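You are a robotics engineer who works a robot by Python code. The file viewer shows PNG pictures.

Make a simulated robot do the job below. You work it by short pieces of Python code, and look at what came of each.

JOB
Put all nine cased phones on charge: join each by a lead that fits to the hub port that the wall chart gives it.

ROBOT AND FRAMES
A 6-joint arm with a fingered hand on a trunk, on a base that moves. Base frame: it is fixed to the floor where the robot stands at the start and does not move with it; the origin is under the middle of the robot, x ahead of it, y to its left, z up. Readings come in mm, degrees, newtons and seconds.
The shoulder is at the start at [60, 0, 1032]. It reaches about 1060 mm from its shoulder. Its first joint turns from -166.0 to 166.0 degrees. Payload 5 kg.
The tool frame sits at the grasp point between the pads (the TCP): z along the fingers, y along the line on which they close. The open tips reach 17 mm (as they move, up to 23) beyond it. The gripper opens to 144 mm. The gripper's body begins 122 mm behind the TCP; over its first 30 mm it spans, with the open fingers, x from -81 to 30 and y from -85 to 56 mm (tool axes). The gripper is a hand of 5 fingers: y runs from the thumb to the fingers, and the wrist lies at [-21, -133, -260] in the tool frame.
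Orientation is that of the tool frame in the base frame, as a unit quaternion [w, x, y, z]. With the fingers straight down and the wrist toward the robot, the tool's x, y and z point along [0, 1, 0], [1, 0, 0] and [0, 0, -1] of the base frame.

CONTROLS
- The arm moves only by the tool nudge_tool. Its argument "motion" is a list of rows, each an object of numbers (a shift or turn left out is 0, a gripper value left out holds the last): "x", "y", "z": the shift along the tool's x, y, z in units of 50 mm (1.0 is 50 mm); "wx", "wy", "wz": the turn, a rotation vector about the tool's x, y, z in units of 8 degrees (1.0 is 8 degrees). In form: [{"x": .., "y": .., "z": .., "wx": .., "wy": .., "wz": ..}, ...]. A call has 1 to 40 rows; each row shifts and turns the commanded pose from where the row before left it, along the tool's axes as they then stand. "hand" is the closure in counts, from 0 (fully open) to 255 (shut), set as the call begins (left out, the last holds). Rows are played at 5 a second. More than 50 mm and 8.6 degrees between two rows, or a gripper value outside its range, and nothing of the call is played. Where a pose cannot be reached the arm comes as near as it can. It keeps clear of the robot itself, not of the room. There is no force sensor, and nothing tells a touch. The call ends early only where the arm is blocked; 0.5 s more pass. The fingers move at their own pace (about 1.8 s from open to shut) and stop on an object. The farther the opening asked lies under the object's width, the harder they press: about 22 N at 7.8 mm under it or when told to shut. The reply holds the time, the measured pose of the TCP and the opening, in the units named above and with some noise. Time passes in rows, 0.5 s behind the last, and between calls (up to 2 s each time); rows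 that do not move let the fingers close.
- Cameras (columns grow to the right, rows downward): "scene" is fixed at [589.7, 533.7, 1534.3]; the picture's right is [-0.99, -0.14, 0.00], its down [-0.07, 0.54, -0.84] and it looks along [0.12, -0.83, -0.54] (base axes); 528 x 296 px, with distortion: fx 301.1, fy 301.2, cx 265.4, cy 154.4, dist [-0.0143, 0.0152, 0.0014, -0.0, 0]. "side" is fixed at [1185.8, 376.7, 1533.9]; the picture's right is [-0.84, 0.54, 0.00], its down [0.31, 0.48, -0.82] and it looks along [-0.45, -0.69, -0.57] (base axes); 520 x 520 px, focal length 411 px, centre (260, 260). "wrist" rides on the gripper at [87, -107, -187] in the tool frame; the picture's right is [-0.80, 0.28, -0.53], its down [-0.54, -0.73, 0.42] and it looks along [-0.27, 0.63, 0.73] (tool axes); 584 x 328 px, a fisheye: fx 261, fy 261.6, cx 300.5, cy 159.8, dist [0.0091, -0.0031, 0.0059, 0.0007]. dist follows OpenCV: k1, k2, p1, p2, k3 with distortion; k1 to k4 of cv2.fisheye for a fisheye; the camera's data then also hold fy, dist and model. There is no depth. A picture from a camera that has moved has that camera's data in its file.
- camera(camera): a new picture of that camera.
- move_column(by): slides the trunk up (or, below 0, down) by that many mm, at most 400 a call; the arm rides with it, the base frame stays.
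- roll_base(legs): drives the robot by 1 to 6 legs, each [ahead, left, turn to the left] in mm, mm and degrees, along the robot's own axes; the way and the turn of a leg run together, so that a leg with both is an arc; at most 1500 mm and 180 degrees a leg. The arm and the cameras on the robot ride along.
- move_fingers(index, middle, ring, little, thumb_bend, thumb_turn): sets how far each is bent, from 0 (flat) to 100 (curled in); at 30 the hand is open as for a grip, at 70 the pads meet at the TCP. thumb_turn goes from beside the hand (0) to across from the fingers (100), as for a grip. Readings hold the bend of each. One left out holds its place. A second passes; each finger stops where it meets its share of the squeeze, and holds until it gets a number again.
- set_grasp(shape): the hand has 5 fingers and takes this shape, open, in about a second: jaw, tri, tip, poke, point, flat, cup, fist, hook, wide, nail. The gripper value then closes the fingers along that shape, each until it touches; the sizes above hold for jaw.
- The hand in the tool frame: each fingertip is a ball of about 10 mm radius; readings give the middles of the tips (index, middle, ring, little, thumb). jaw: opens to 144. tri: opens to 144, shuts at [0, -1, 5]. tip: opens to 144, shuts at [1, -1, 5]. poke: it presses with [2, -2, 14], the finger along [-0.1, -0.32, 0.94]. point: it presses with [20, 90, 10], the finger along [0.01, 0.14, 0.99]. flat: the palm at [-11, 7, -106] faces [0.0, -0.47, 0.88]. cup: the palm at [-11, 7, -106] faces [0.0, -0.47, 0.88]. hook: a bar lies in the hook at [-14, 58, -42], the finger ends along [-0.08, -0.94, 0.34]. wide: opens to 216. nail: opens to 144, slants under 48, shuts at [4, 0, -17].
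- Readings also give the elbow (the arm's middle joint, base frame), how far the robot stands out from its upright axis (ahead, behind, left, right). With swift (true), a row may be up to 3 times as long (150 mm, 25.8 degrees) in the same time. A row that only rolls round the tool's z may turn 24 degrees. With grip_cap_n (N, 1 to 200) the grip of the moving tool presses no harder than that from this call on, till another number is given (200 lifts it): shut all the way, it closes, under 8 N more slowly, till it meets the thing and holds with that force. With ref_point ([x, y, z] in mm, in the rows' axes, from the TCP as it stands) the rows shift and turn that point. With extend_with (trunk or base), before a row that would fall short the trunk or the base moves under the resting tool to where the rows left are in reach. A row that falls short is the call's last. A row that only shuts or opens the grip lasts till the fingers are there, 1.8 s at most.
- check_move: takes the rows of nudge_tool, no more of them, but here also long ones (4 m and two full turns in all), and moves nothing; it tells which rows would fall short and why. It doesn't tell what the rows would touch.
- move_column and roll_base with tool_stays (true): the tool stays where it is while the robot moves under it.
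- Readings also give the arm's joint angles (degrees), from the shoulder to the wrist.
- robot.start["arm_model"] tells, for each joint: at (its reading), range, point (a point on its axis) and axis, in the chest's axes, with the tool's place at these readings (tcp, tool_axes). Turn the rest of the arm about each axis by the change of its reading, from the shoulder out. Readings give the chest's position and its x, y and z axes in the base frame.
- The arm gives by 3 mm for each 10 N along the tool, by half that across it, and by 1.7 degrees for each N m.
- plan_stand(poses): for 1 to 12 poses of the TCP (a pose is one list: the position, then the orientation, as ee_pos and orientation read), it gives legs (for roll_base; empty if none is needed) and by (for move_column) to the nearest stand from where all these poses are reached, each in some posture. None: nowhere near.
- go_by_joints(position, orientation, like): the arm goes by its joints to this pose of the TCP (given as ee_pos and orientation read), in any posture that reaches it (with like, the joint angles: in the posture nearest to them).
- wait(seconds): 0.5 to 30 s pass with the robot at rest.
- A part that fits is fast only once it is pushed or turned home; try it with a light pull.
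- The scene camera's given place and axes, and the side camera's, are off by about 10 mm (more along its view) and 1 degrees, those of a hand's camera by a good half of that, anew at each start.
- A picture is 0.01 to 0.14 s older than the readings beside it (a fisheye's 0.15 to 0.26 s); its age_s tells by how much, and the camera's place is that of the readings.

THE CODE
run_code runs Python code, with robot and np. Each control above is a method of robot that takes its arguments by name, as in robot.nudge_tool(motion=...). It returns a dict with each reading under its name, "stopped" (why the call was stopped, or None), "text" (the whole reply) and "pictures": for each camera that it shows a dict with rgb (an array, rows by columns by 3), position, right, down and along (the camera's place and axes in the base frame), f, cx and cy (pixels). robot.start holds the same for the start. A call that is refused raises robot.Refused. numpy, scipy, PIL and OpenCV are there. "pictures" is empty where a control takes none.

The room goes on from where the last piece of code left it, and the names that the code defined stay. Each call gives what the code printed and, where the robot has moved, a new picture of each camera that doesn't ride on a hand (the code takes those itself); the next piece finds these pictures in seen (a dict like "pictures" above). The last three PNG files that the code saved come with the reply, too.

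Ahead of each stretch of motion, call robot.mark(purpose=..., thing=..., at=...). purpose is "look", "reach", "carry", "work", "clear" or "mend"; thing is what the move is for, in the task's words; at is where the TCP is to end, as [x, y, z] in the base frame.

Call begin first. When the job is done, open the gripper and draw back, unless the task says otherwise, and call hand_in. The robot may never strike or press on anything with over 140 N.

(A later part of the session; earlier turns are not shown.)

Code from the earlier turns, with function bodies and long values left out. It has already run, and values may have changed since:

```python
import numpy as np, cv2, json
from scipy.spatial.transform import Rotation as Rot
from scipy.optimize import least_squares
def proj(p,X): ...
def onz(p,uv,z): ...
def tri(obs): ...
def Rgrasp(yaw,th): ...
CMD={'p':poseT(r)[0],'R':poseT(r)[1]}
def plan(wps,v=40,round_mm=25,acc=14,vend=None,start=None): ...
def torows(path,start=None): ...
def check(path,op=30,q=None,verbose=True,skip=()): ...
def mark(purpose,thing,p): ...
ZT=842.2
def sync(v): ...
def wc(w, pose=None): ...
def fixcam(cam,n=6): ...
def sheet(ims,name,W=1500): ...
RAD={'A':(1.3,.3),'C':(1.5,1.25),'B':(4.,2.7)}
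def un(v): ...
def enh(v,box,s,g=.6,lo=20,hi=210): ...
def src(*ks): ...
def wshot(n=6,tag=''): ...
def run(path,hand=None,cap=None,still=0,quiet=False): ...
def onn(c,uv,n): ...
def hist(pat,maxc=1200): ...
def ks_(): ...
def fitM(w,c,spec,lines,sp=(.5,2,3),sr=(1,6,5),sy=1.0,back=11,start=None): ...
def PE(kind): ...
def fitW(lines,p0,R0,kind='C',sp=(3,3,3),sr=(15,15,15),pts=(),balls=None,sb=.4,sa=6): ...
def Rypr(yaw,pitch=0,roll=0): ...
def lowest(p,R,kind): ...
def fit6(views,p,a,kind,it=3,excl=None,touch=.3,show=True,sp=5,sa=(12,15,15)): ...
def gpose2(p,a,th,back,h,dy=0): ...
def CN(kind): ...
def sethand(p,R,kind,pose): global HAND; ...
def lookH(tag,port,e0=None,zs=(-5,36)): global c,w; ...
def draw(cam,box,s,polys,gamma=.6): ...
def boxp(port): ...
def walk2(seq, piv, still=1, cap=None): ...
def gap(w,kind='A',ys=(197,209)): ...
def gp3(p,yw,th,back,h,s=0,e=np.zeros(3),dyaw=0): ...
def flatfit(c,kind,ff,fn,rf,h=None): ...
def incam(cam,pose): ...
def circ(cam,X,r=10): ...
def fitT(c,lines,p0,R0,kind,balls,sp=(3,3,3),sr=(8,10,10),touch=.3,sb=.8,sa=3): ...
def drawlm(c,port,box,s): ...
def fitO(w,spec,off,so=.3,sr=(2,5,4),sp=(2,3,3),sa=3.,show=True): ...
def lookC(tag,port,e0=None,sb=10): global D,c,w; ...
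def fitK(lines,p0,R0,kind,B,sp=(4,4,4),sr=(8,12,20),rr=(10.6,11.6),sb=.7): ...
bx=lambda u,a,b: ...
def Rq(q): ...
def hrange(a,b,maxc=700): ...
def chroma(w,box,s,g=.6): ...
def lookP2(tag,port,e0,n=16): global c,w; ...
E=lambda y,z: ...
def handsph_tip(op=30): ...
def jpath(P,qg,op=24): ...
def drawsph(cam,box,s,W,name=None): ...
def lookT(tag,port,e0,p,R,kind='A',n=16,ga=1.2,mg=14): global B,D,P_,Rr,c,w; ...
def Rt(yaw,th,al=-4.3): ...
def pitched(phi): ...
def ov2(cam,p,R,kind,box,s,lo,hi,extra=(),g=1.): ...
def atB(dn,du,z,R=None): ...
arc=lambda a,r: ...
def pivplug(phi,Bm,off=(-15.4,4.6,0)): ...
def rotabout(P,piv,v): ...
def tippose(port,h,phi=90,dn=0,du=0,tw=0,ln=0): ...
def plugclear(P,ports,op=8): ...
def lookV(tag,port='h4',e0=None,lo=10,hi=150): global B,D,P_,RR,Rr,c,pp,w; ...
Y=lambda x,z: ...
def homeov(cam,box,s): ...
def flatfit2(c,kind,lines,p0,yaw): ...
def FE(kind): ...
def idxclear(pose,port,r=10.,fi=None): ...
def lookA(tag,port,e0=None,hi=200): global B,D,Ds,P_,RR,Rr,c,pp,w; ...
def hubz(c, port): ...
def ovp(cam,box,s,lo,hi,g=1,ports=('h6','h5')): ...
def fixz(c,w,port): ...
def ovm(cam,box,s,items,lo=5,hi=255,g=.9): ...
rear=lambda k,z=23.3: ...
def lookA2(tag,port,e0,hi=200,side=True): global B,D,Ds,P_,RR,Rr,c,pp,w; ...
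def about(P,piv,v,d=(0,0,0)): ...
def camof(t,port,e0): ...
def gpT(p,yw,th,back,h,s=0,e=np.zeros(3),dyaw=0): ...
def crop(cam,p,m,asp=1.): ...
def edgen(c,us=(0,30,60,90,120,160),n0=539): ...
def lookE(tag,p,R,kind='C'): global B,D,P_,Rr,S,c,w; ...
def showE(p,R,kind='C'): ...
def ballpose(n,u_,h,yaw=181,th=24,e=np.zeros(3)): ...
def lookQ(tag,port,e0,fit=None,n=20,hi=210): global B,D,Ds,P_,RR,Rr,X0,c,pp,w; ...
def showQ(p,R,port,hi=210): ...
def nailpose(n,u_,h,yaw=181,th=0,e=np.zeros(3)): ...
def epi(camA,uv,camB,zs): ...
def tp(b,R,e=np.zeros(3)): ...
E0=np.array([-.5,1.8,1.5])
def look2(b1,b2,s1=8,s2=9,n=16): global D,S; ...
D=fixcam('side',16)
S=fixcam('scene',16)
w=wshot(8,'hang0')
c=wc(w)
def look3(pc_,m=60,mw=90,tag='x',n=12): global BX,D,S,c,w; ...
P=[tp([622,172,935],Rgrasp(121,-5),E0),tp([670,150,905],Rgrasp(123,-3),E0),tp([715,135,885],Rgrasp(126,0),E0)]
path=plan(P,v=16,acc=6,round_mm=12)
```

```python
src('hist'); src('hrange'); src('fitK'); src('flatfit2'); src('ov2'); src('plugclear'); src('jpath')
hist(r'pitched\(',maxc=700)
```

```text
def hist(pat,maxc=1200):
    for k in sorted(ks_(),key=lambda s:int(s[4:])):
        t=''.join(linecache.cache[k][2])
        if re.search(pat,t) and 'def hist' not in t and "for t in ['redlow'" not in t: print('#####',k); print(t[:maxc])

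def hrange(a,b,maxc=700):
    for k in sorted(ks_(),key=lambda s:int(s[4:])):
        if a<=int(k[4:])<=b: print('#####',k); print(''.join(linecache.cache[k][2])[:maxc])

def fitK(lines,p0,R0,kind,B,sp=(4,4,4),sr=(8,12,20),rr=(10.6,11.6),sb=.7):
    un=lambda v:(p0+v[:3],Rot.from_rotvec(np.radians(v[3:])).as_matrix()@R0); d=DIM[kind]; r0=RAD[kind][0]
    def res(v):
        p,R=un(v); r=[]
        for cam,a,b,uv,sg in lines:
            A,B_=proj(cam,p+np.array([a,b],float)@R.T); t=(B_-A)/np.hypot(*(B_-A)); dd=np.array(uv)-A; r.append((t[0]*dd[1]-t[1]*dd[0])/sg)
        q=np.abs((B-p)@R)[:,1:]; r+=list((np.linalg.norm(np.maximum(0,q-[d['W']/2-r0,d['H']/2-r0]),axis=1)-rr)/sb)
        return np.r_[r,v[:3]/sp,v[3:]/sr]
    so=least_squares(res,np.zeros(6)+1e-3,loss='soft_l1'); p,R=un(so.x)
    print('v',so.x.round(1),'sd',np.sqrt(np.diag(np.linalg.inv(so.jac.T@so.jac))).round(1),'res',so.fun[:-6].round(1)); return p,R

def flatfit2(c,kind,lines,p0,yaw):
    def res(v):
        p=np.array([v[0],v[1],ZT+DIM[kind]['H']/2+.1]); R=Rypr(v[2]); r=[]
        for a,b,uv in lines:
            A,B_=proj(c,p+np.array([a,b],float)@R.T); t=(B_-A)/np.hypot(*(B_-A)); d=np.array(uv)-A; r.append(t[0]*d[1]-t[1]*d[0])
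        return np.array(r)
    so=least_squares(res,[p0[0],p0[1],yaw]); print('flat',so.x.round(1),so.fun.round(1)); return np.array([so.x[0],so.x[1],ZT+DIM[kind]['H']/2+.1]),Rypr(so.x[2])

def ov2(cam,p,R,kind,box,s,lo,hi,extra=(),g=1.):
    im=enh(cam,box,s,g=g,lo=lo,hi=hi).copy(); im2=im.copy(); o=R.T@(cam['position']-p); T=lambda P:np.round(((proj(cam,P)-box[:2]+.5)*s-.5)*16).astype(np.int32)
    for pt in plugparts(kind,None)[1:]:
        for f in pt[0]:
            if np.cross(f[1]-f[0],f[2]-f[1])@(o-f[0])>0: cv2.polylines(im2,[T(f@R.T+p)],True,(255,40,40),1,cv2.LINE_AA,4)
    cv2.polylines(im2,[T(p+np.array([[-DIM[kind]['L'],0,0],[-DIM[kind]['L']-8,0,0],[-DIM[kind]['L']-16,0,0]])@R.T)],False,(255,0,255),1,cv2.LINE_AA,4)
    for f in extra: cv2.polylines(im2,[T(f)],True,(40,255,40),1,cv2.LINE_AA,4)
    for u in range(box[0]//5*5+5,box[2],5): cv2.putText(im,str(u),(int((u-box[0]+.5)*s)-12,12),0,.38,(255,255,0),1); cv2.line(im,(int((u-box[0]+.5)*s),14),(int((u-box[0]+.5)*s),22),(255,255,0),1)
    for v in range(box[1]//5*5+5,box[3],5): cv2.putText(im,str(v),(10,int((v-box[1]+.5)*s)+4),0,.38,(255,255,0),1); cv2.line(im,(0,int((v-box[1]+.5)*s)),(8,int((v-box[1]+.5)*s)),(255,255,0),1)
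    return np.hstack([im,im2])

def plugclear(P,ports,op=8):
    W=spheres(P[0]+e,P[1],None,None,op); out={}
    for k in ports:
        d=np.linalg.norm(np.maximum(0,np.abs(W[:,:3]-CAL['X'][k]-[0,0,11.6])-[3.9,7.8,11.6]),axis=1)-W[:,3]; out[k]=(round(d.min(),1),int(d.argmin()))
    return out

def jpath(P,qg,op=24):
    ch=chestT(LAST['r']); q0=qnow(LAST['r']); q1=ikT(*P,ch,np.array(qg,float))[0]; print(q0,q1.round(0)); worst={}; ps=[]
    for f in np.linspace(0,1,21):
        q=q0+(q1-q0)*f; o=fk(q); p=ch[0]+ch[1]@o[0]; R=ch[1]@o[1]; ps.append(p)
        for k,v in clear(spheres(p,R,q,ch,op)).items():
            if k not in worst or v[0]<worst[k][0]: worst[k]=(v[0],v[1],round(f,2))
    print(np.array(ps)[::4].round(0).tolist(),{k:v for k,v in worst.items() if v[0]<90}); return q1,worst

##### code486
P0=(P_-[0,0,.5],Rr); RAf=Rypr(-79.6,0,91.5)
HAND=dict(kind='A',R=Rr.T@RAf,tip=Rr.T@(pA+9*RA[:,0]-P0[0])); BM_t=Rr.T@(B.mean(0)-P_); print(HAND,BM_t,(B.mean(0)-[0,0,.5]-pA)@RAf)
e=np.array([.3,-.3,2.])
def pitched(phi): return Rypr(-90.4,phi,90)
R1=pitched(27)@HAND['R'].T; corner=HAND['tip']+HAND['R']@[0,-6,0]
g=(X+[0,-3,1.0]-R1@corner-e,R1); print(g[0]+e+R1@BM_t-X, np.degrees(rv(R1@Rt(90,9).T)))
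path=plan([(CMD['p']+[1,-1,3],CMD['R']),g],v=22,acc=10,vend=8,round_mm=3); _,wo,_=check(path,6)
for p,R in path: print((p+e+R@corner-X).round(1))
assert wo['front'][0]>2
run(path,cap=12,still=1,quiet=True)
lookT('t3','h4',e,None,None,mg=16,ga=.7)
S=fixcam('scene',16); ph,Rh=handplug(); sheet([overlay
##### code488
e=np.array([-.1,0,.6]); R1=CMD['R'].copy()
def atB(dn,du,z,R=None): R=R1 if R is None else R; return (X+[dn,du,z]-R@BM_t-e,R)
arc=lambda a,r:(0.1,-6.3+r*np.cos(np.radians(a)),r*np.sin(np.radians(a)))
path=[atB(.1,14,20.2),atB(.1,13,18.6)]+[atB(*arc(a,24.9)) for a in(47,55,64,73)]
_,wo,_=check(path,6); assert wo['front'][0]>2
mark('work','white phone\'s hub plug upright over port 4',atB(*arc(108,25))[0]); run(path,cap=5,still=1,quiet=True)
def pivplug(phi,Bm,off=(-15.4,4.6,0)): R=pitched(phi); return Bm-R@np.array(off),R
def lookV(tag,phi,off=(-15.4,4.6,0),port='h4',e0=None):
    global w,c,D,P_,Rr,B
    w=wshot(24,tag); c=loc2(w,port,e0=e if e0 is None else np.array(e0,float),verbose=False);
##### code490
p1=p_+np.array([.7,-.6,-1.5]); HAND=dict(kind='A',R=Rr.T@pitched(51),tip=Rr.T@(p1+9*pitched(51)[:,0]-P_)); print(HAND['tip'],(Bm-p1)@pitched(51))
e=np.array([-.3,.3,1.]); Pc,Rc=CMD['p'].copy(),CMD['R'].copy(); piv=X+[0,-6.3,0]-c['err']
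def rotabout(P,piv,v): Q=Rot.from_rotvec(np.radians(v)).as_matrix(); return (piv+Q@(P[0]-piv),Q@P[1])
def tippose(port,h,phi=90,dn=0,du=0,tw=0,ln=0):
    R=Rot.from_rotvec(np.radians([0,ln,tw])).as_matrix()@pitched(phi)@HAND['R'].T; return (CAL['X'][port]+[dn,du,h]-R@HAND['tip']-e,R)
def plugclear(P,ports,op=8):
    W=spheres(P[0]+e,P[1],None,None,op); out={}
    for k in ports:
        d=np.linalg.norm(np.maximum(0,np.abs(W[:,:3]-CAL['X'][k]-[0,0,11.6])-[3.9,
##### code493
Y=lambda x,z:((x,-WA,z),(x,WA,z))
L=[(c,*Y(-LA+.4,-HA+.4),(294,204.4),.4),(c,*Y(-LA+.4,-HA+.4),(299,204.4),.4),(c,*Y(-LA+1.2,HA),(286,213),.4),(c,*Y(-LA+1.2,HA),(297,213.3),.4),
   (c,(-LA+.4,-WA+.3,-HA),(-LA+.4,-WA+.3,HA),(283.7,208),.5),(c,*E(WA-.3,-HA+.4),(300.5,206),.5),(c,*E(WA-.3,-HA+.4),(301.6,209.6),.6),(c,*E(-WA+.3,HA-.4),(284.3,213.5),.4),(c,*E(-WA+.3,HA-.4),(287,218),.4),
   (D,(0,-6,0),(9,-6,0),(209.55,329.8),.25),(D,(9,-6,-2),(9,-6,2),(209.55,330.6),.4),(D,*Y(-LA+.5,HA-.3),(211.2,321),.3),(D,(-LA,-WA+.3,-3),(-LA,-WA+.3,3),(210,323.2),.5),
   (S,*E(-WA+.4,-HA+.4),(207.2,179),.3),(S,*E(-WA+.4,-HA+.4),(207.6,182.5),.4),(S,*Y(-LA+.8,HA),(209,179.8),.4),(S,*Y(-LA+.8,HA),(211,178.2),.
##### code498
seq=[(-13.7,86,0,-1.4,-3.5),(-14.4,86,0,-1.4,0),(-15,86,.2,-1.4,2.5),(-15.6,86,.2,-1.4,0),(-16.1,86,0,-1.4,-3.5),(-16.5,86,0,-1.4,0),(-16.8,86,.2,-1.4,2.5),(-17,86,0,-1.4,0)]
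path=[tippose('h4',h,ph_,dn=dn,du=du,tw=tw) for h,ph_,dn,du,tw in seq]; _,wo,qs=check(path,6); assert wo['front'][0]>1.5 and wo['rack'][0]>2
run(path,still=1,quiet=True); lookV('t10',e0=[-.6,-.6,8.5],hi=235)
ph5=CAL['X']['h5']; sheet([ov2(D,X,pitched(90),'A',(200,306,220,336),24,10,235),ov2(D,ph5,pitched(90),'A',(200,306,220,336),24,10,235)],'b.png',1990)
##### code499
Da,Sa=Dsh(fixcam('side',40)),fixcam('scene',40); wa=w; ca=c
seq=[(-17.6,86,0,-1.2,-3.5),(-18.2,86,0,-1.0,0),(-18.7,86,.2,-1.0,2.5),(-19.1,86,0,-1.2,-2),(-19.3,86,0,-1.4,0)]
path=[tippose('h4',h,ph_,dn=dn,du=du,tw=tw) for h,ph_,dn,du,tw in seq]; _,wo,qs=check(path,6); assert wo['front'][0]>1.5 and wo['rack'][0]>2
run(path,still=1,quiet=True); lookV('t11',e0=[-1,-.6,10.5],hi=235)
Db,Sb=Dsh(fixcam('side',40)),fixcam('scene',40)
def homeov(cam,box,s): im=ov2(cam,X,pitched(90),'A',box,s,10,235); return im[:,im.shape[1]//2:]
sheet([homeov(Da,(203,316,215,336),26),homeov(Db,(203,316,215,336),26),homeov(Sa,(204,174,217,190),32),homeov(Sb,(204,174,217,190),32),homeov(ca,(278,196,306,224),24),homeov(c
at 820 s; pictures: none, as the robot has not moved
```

```python
w=wshot(24,'c1lay'); c=wc(w); D=fixcam('side',24); S=fixcam('scene',24)
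fr=onz(c,[(115+533/4,126+(955-634)/4)],850)[0]; re_=onz(c,[(115+545/4,126+(1055-634)/4)],850)[0]; yw=np.degrees(np.arctan2(*(fr-re_)[1::-1])); print(fr,re_,yw,RAD)
p=fr.copy(); p[2]=ZT+5.8; R=Rypr(yw,0,90); pm=p-R[:,0]*10
sheet([ov2(c,p,R,'C',crop(c,pm,24,1.),16,15,235,g=.9),ov2(D,p,R,'C',crop(D,pm,10,1.2),19,20,245),ov2(S,p,R,'C',crop(S,pm,9,1.3),19,20,235)],'a.png',1950)
```

```text
[688.17 160.06 850.  ] [678.6  136.82 850.  ] 67.61902959851517 {'A': (1.3, 0.3), 'C': (1.5, 1.25), 'B': (1.3, 2.65)}
at 820 s; pictures: a.png
```

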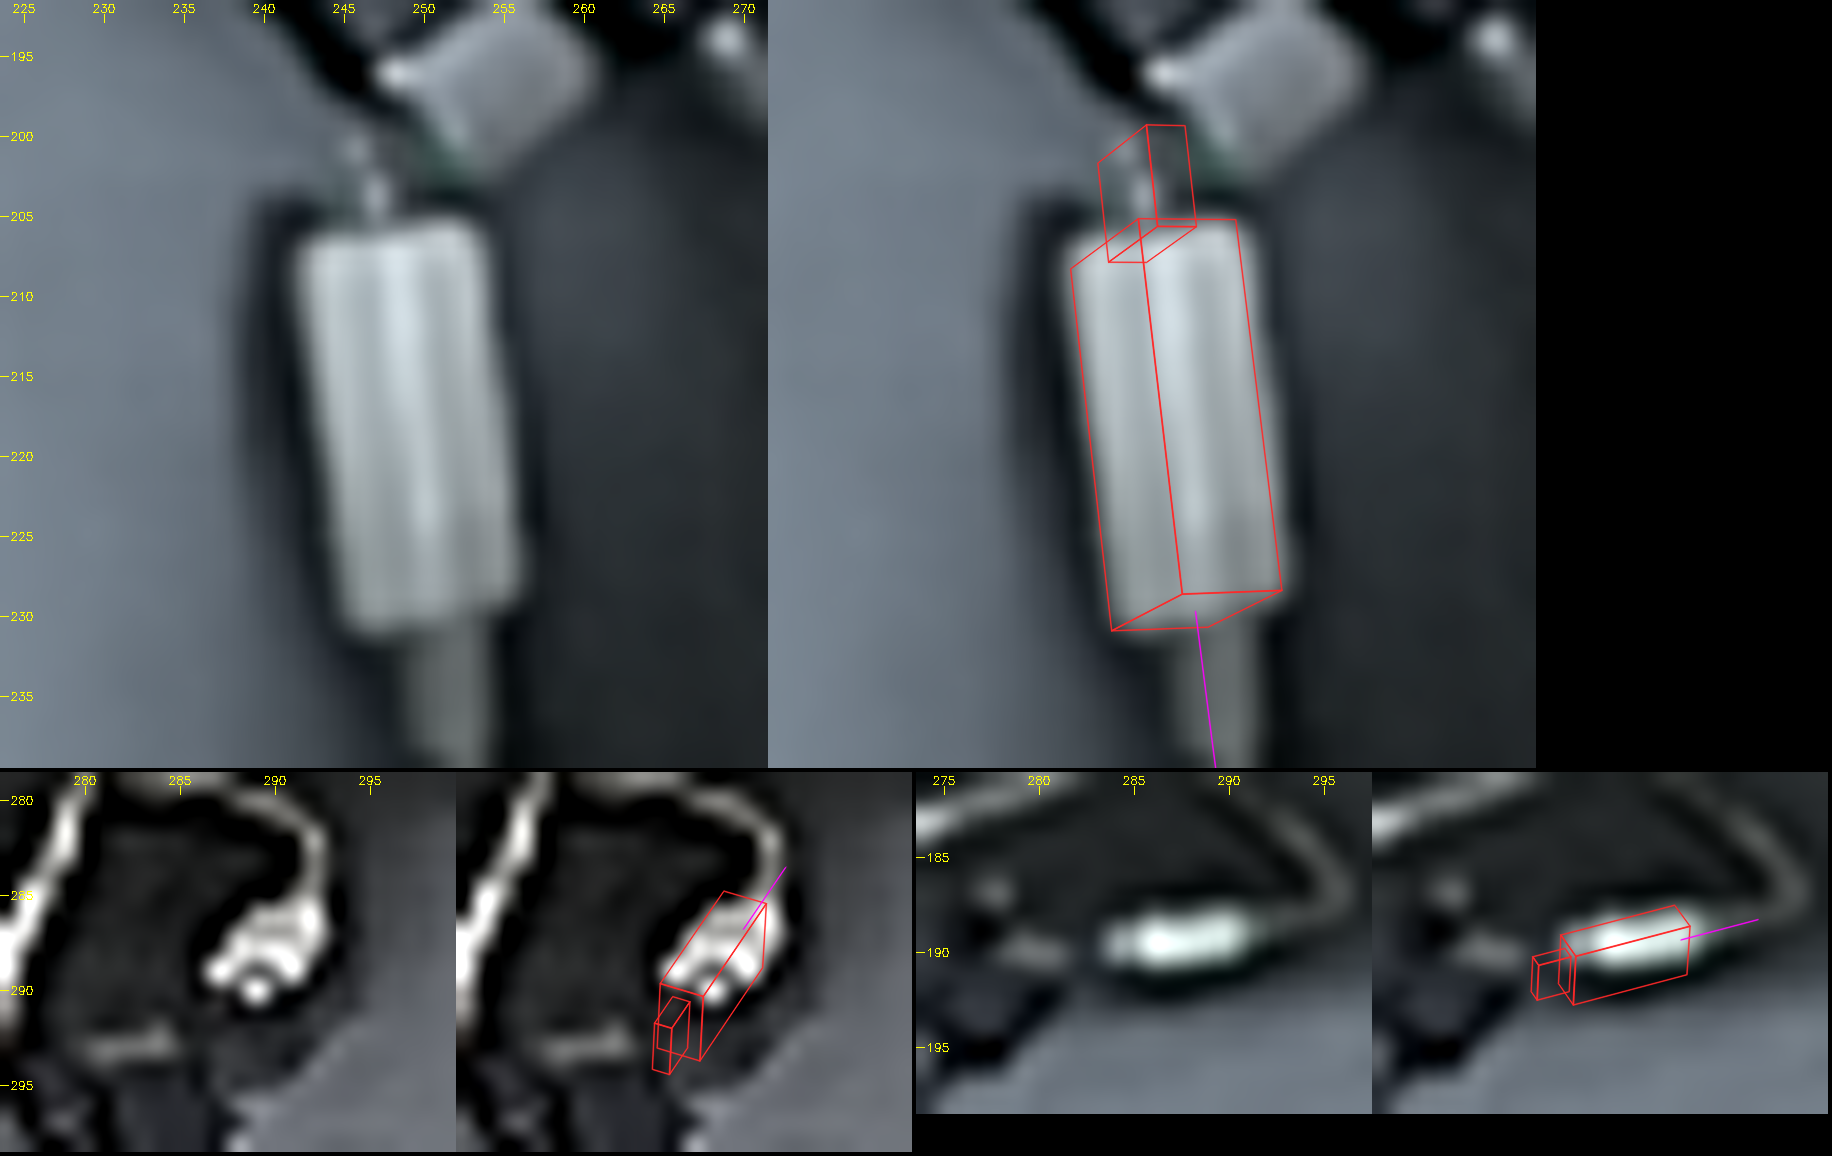

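```python
P=[tp([695,118,880],Rgrasp(142,0),E0),tp([680,112,868],Rgrasp(162,0),E0)]
path=plan(P,v=20,acc=7,round_mm=10); check(path,op=30)
mark('carry','phone plug of the orange phone\'s lead',P[-1][0]); run(path,still=0,quiet=True)
P2=tp([676,112,915],Rgrasp(166,8),E0)
mark('clear','phone plug of the orange phone\'s lead',P2[0]); run([],hand=205,still=2,quiet=True); run(plan([P2],v=16,acc=8),still=2)
look3(np.array([680,150,850.]),m=66,mw=100)
```

```text
rows 13 ikerr 0.0 qend [  64.   14.  116. -117.  -75.   79.] qmin [  59.    4.  116. -117.  -75.   79.] qmax [  64.   14.  125. -115.  -48.   96.] dq [1. 1. 1. 0. 3. 2.]
  clear {'table': (13.3, 11, 12)}
t 826.4 at [678.95 109.79 918.2 ] err [ 0.86 -1.05 -0.15] rot [-0.49  0.02  0.21] w 29.1 tips [0.2, 25.1, 6.2] [0.6, -25.8, 4.4] q [  63.   16.  106. -118.  -91.   94.] cz 1032.2
[(217, 222, 363, 354), (223, 141, 351, 239), (132, 98, 432, 298)] [5, 6, 4] [(660, 730), (588, 768), (800, 1200)]
at 826 s; pictures: scene, side, a.png
```

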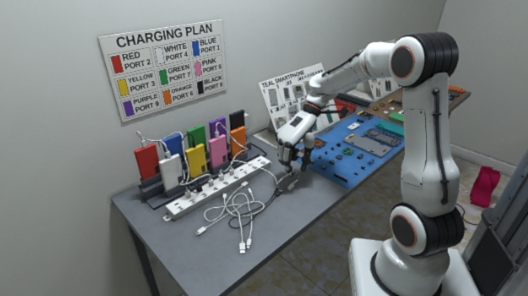

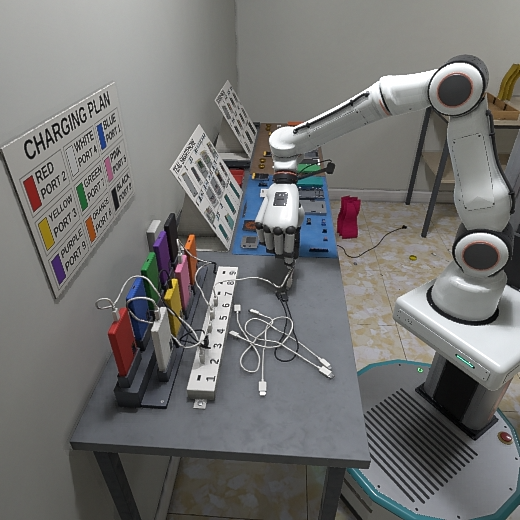

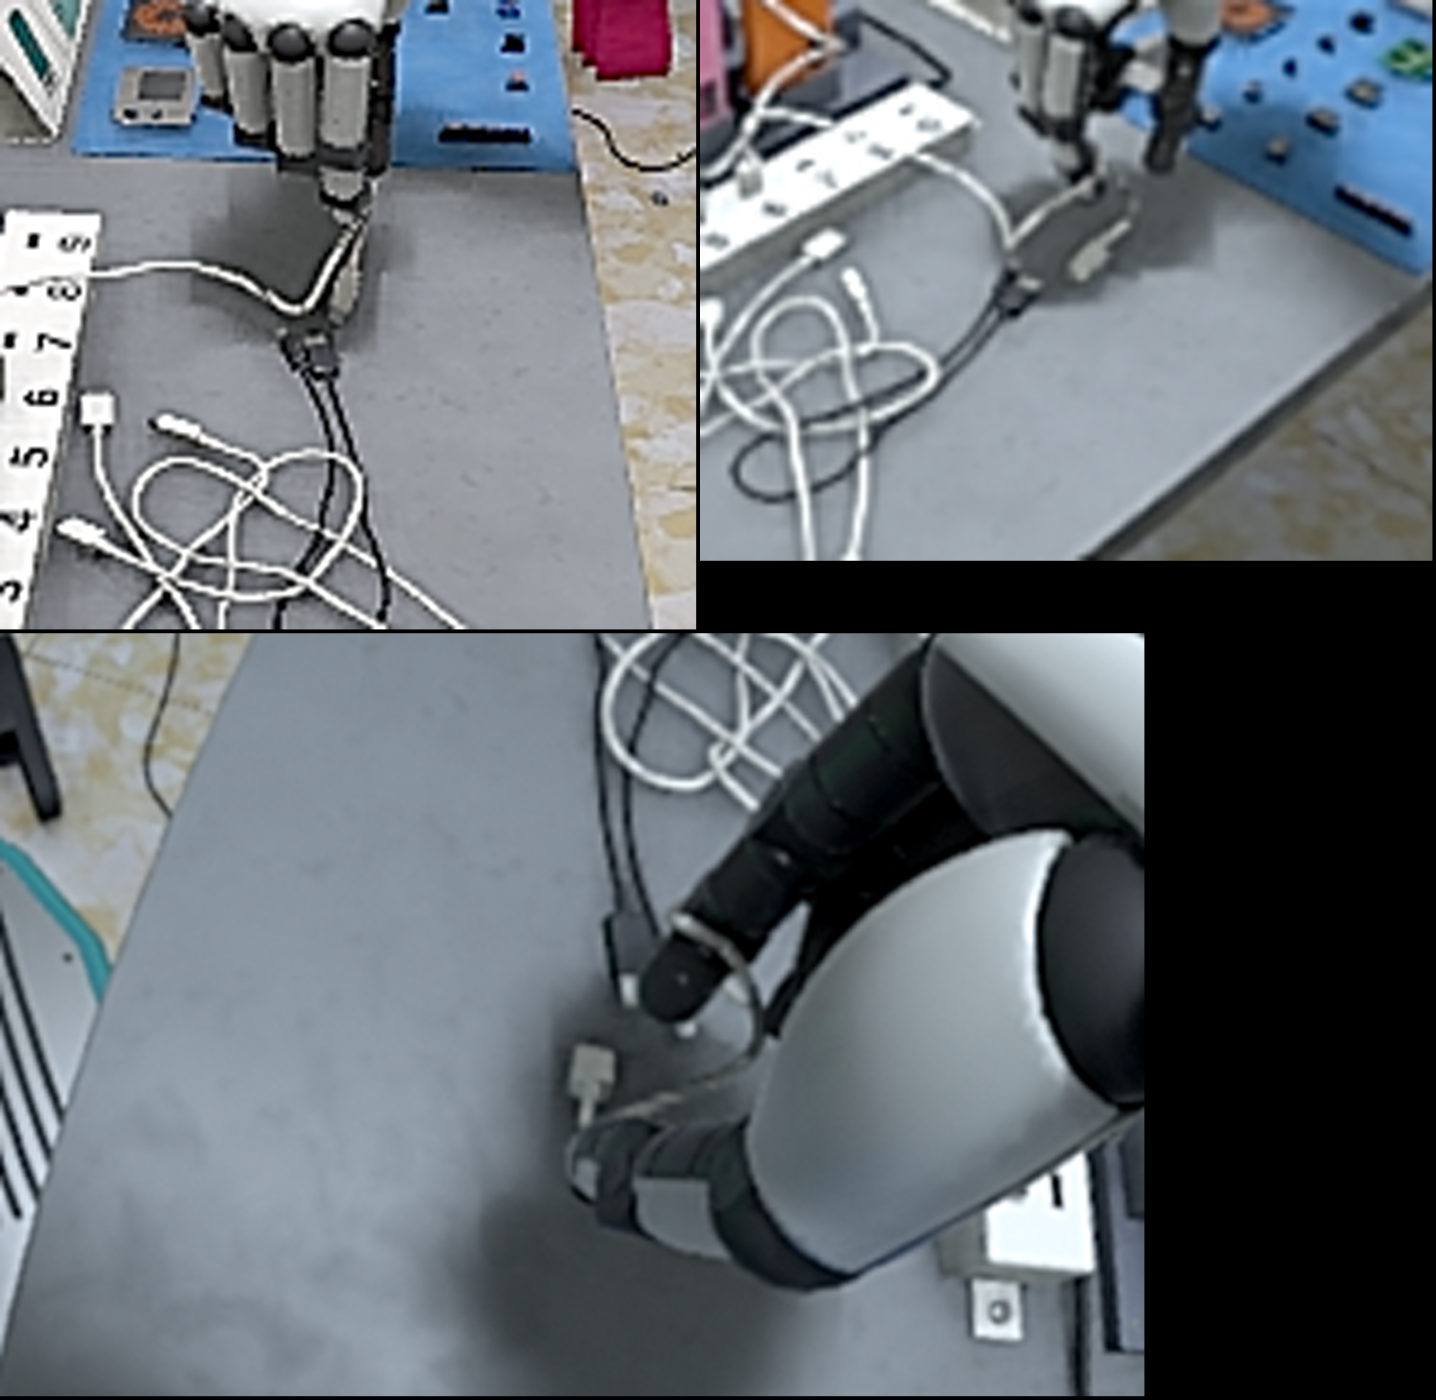

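```python
P2=tp([684,112,900],Rgrasp(166,8),E0)
mark('clear','phone plug of the orange phone\'s lead',P2[0]); run(plan([P2],v=6,acc=4),hand=70,still=3)
look3(np.array([680,150,850.]),m=66,mw=100)
```

```text
t 828.3 at [686.32 109.37 903.4 ] err [ 0.23 -1.46  0.05] rot [-0.49  0.02  0.21] w 104.0 tips [-0.7, 63.1, 5.4] [-0.1, -63.8, 3.8] q [  62.   18.  105. -118.  -90.   92.] cz 1032.2
[(217, 222, 363, 354), (223, 141, 351, 239), (131, 91, 431, 291)] [5, 6, 4] [(660, 730), (588, 768), (800, 1200)]
at 828 s; pictures: scene, side, a.png
```

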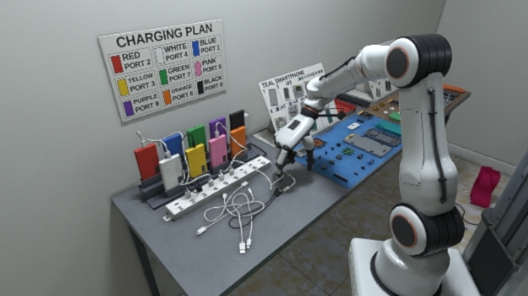

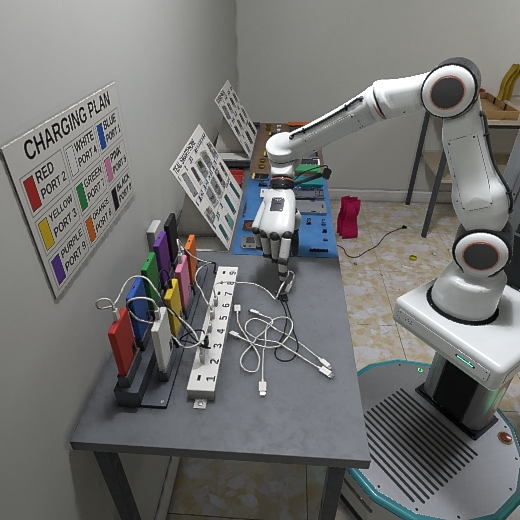

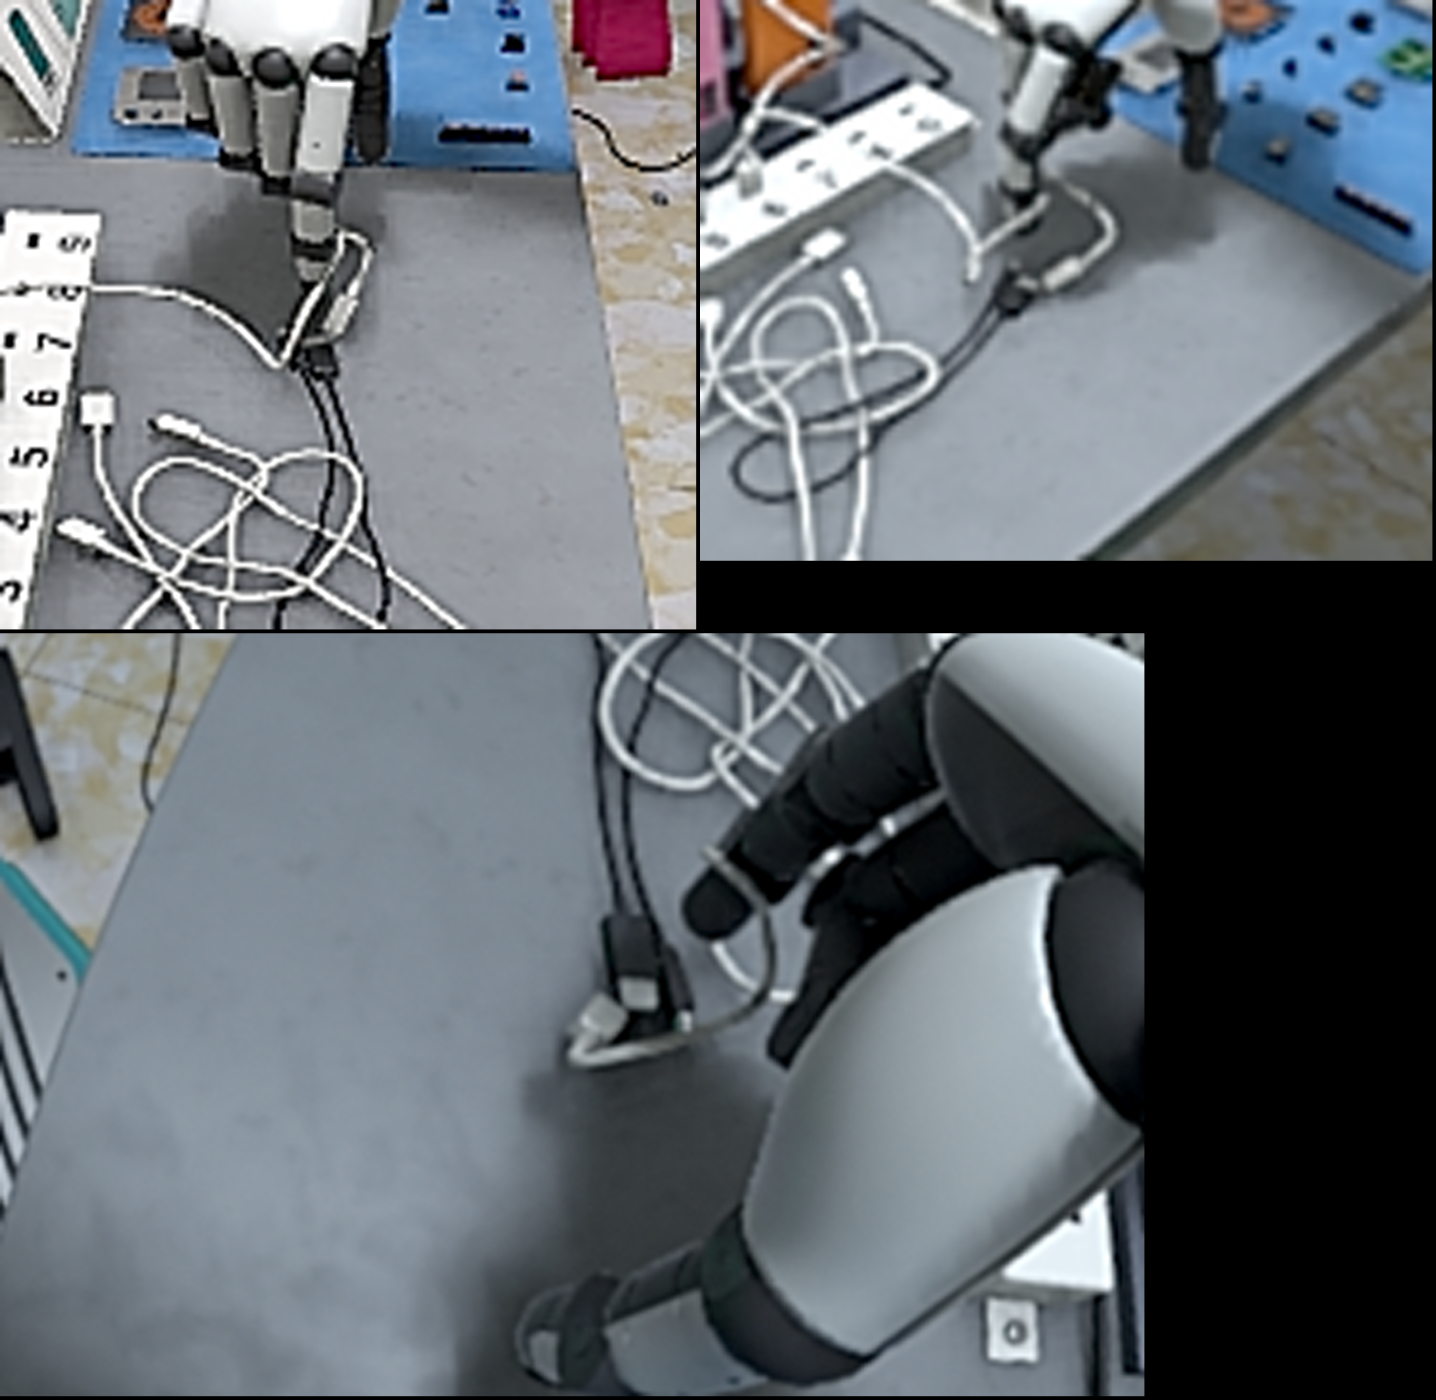

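```python
P=[tp([705,100,905],Rgrasp(168,0),E0),tp([730,85,935],Rgrasp(172,-8),E0)]
path=plan(P,v=14,acc=6,round_mm=10); check(path,op=104)
mark('clear','phone plug of the orange phone\'s lead',P[-1][0]); run(path,still=3)
look3(np.array([690,150,860.]),m=66,mw=100)
```

```text
rows 9 ikerr 0.0 qend [  65.   15.  104. -116.  -86.   77.] qmin [  63.   15.  104. -118.  -89.   77.] qmax [  65.   18.  106. -116.  -85.   91.] dq [0. 1. 1. 0. 1. 2.]
  clear {'table': (45.9, 11, 0)}
t 830.8 at [729.48  83.32 938.3 ] err [-1.16 -0.87 -0.25] rot [-0.12  0.37  0.18] w 103.6 tips [-0.3, 62.5, 4.4] [-0.1, -63.8, 3.8] q [  64.   15.  104. -116.  -86.   77.] cz 1032.2
[(214, 219, 359, 351), (221, 137, 349, 235), (97, 60, 397, 260)] [5, 6, 4] [(660, 725), (588, 768), (800, 1200)]
at 831 s; pictures: scene, side, a.png
```

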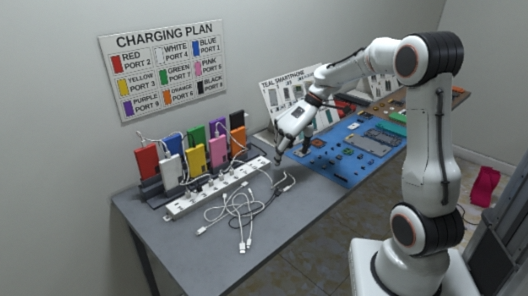

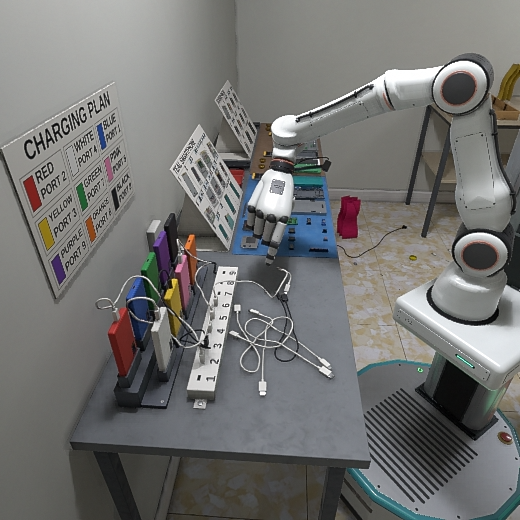

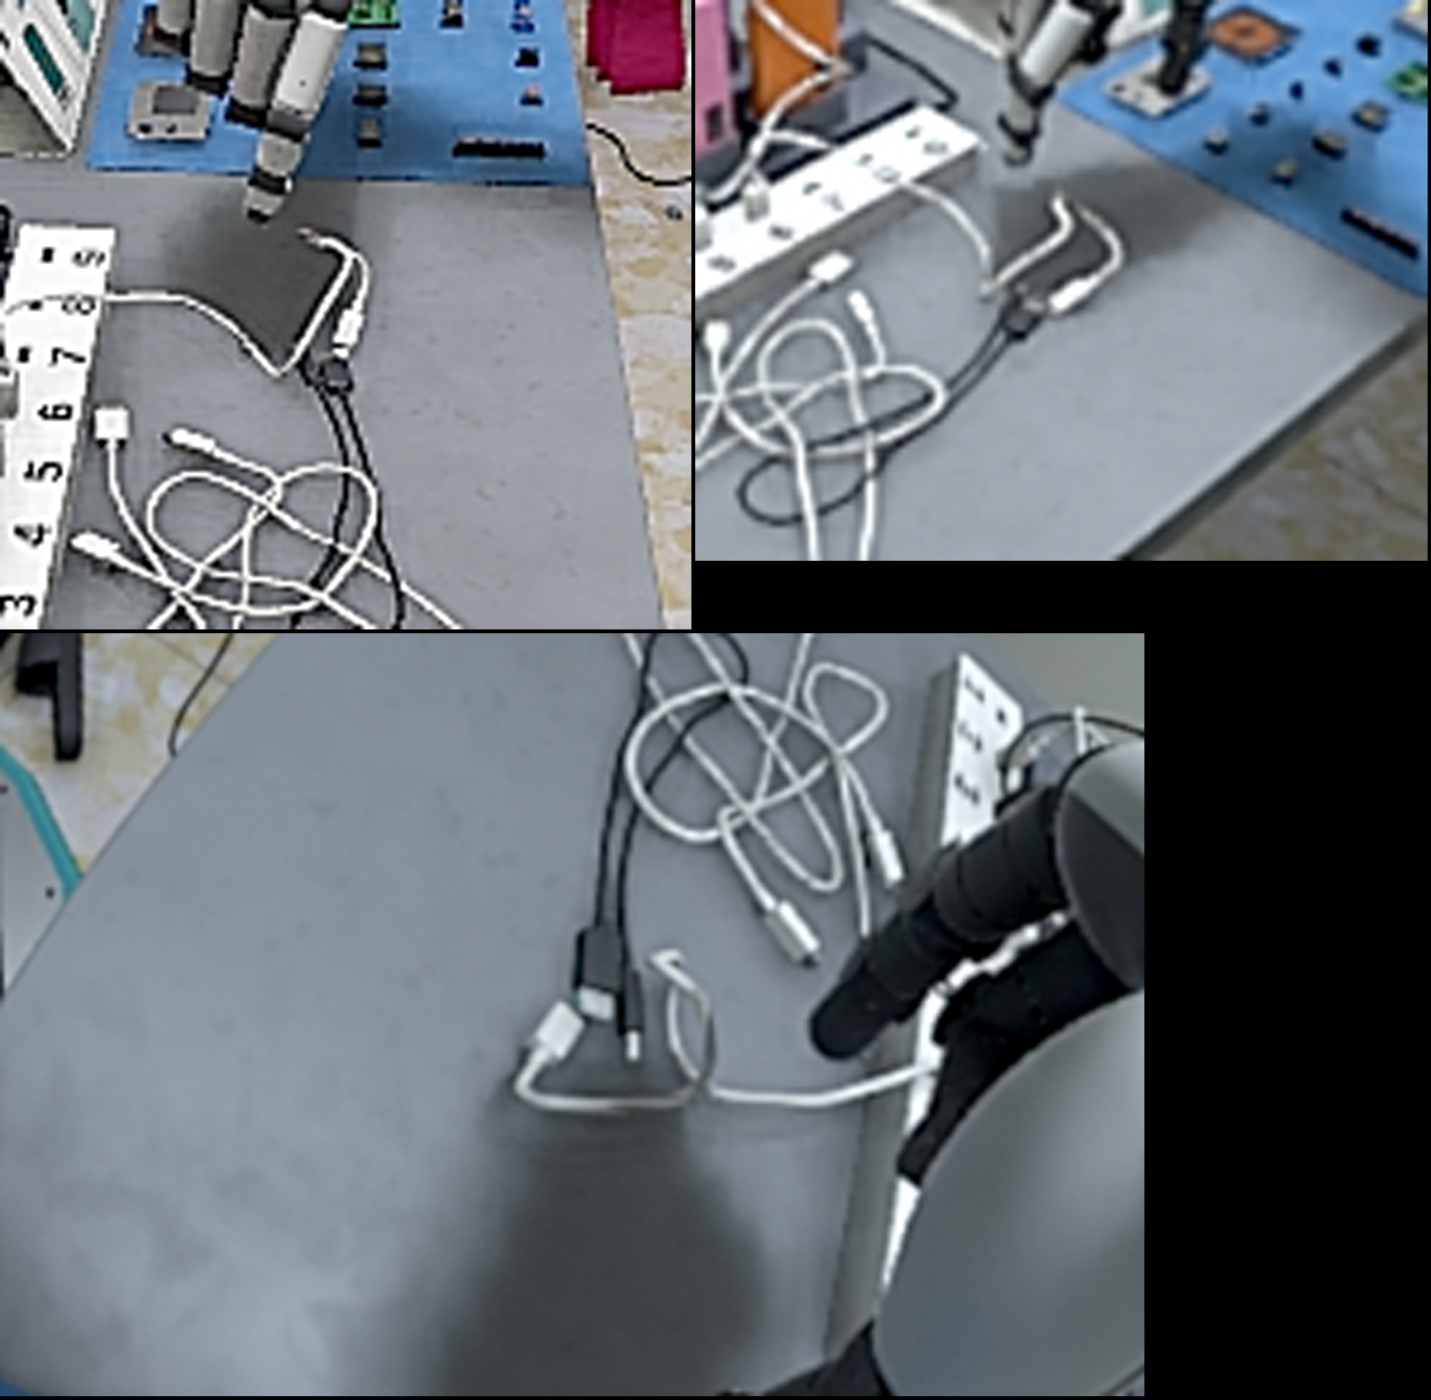

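```python
w=wshot(24,'c1arch'); c=wc(w); D=fixcam('side',24); S=fixcam('scene',24)
pw=lambda x,y:(BX[2][0]+x/4-.5,BX[2][1]+(y-632)/4-.5); ps=lambda x,y:(BX[0][0]+x/5-.5,BX[0][1]+y/5-.5); pn=lambda x,y:(BX[1][0]+(x-695)/6-.5,BX[1][1]+y/6-.5)
pts={}
for nm,a,b,d in [('front',(345,345),(1055,305),(575,1010)),('rear',(352,315),(1083,283),(543,1050)),('bend',(366,275),(1118,255),(518,1088))]:
    X,res=tri([(D,ps(*a)),(S,pn(*b)),(c,pw(*d))]); print(nm,X.round(1),np.round(res,1).tolist()); pts[nm]=X
dv=pts['front']-pts['rear']; yw=np.degrees(np.arctan2(dv[1],dv[0])); pt=np.degrees(np.arcsin(-dv[2]/np.linalg.norm(dv))); print(yw,pt,np.linalg.norm(dv))
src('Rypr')
p=pts['front']; R=Rypr(yw,pt,0); pm=p-R[:,0]*10
sheet([ov2(c,p,R,'C',crop(c,pm,20,1.2),19,15,235,g=.9),ov2(D,p,R,'C',crop(D,pm,10,1.1),21,20,245),ov2(S,p,R,'C',crop(S,pm,9,1.3),21,20,235)],'a.png',1950)
```

```text
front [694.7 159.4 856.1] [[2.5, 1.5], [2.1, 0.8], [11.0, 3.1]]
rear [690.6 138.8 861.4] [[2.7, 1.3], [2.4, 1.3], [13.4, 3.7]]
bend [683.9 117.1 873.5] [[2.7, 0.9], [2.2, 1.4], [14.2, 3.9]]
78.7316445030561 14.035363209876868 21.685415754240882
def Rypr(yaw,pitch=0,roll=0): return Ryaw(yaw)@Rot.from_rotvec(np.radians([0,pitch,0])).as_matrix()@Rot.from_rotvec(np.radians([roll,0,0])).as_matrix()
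at 831 s; pictures: a.png
```

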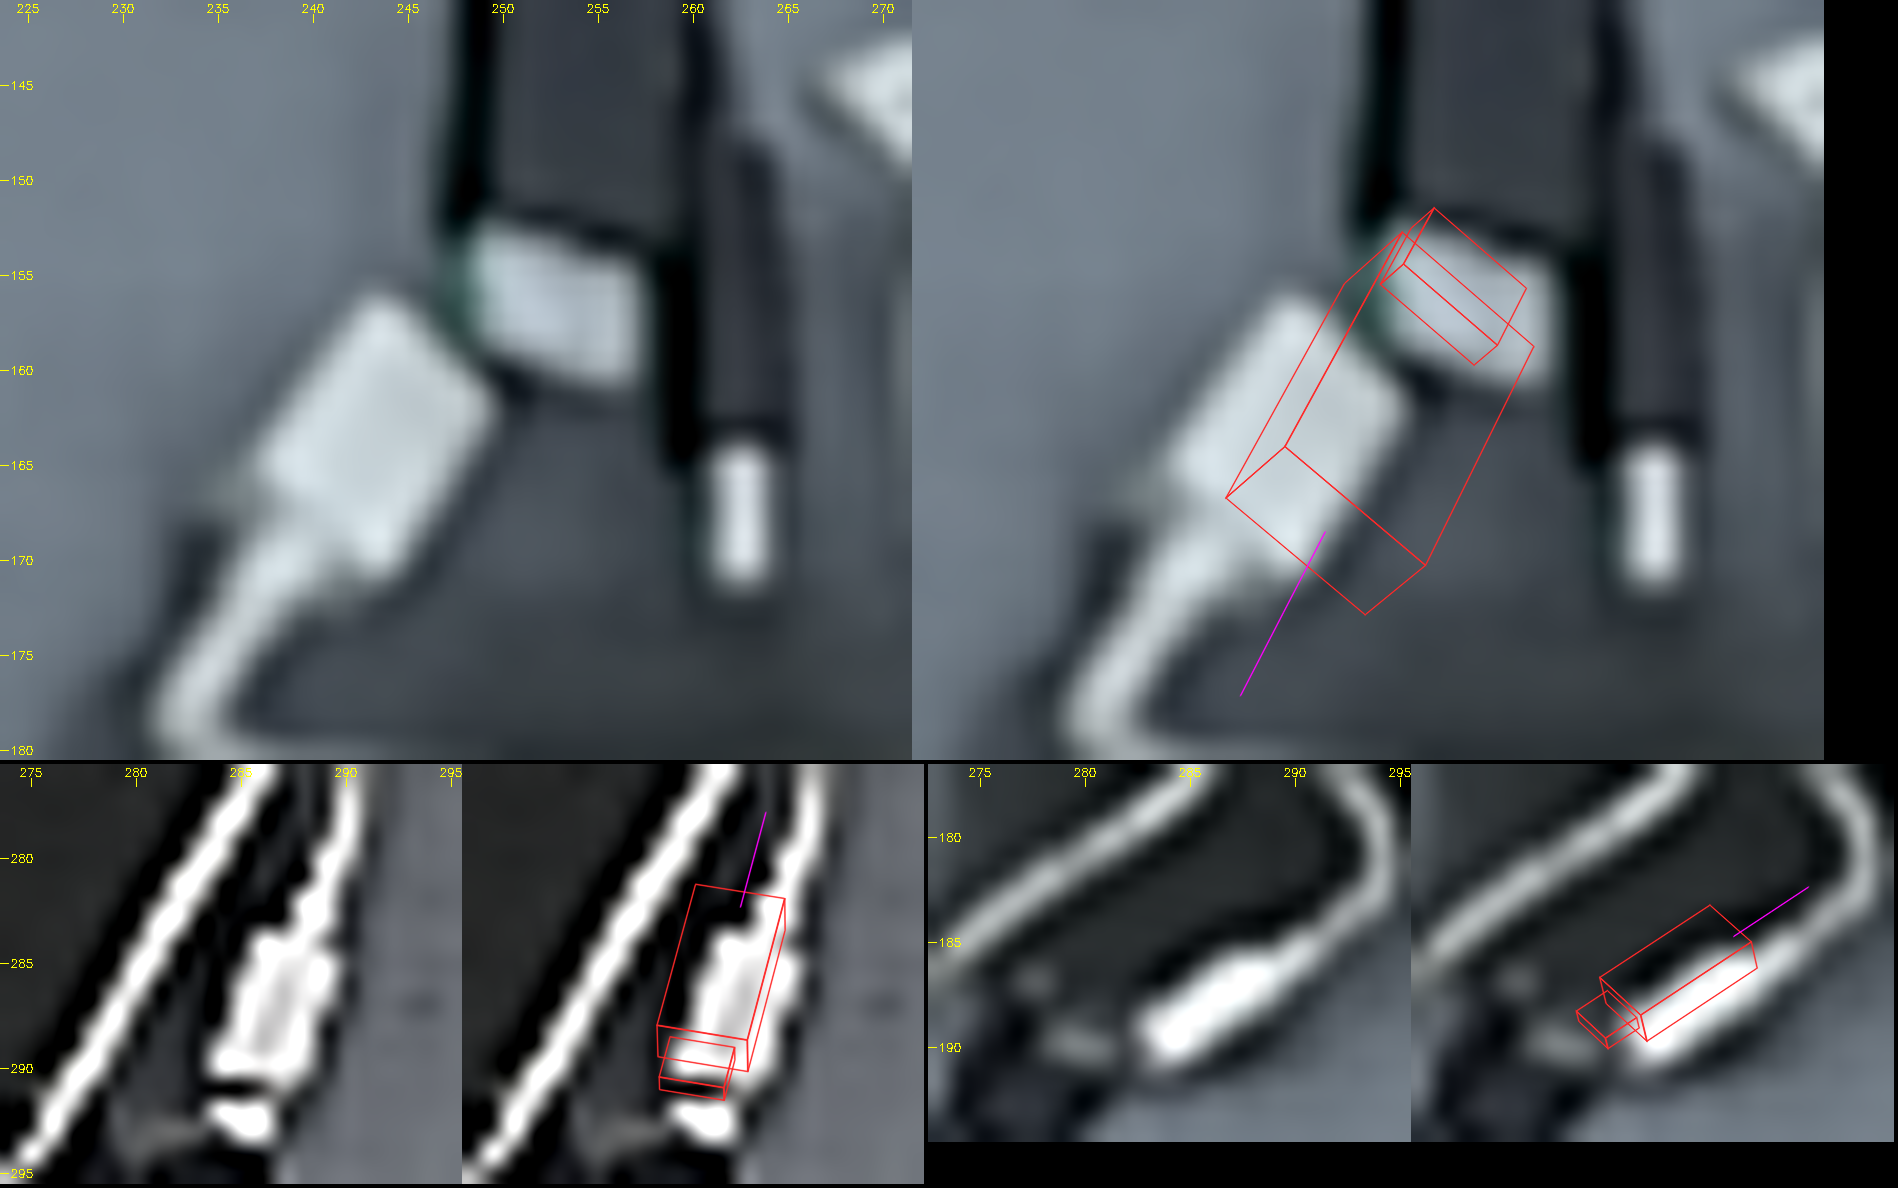

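```python
def fitE(lines,p0,R0,sp=(5,5,5),sr=(15,15,15),extra=None):
    un=lambda v:(p0+v[:3],Rot.from_rotvec(np.radians(v[3:])).as_matrix()@R0)
    def res(v):
        p,R=un(v); r=[]
        for cam,a,b,uv,sg in lines:
            A,B_=proj(cam,p+np.array([a,b],float)@R.T); t=(B_-A)/np.hypot(*(B_-A)); dd=np.array(uv)-A; r.append((t[0]*dd[1]-t[1]*dd[0])/sg)
        if extra: r+=list(extra(p,R))
        return np.r_[r,v[:3]/sp,v[3:]/sr]
    so=least_squares(res,np.zeros(6)+1e-3,loss='soft_l1'); p,R=un(so.x)
    print('v',so.x.round(1),'sd',np.sqrt(np.diag(np.linalg.inv(so.jac.T@so.jac))).round(1),'res',so.fun[:-6].round(1)); print('p',(p-[0,0,ZT]).round(1),'ypr',Rot.from_matrix(R).as_euler('ZYX',degrees=True).round(1)); return p,R
for nm,a,b,d in [('front',(285.6,290.0),(283.3,189.4),(246.2,159.3)),('rear',(287.8,284.3),(288.6,186.2),(239.9,168.3)),('bend',(290.1,277),(294,182),(232.8,178))]:
    X,res=tri([(D,a),(S,b),(c,d)]); print(nm,X.round(1),np.round(res,1).tolist()); pts[nm]=X
dv=pts['front']-pts['rear']; yw=np.degrees(np.arctan2(dv[1],dv[0])); pt=np.degrees(np.arcsin(-dv[2]/np.linalg.norm(dv))); print(yw,pt,np.linalg.norm(dv))
p=pts['front']; R=Rypr(yw,pt,-15); pm=p-R[:,0]*10
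def show3(p,R,kind='C',mc=20,hi=235):
    pm=p-R[:,0]*10; sheet([ov2(c,p,R,kind,crop(c,pm,mc,1.2),int(380/mc),15,hi,g=.9),ov2(D,p,R,kind,crop(D,pm,10,1.1),21,20,255),ov2(S,p,R,kind,crop(S,pm,9,1.3),21,20,255)],'a.png',1950)
show3(p,R)
```

```text
front [692.5 156.8 850.4] [[0.1, 0.2], [0.2, 0.0], [0.8, 0.2]]
rear [686.7 137.2 856. ] [[0.2, -0.3], [-0.0, 0.2], [0.6, 0.4]]
bend [680.5 116.2 865.6] [[0.4, -0.4], [-0.0, 0.5], [1.4, 0.7]]
73.63450572263585 15.328263295916994 21.192589246332123
at 831 s; pictures: a.png
```

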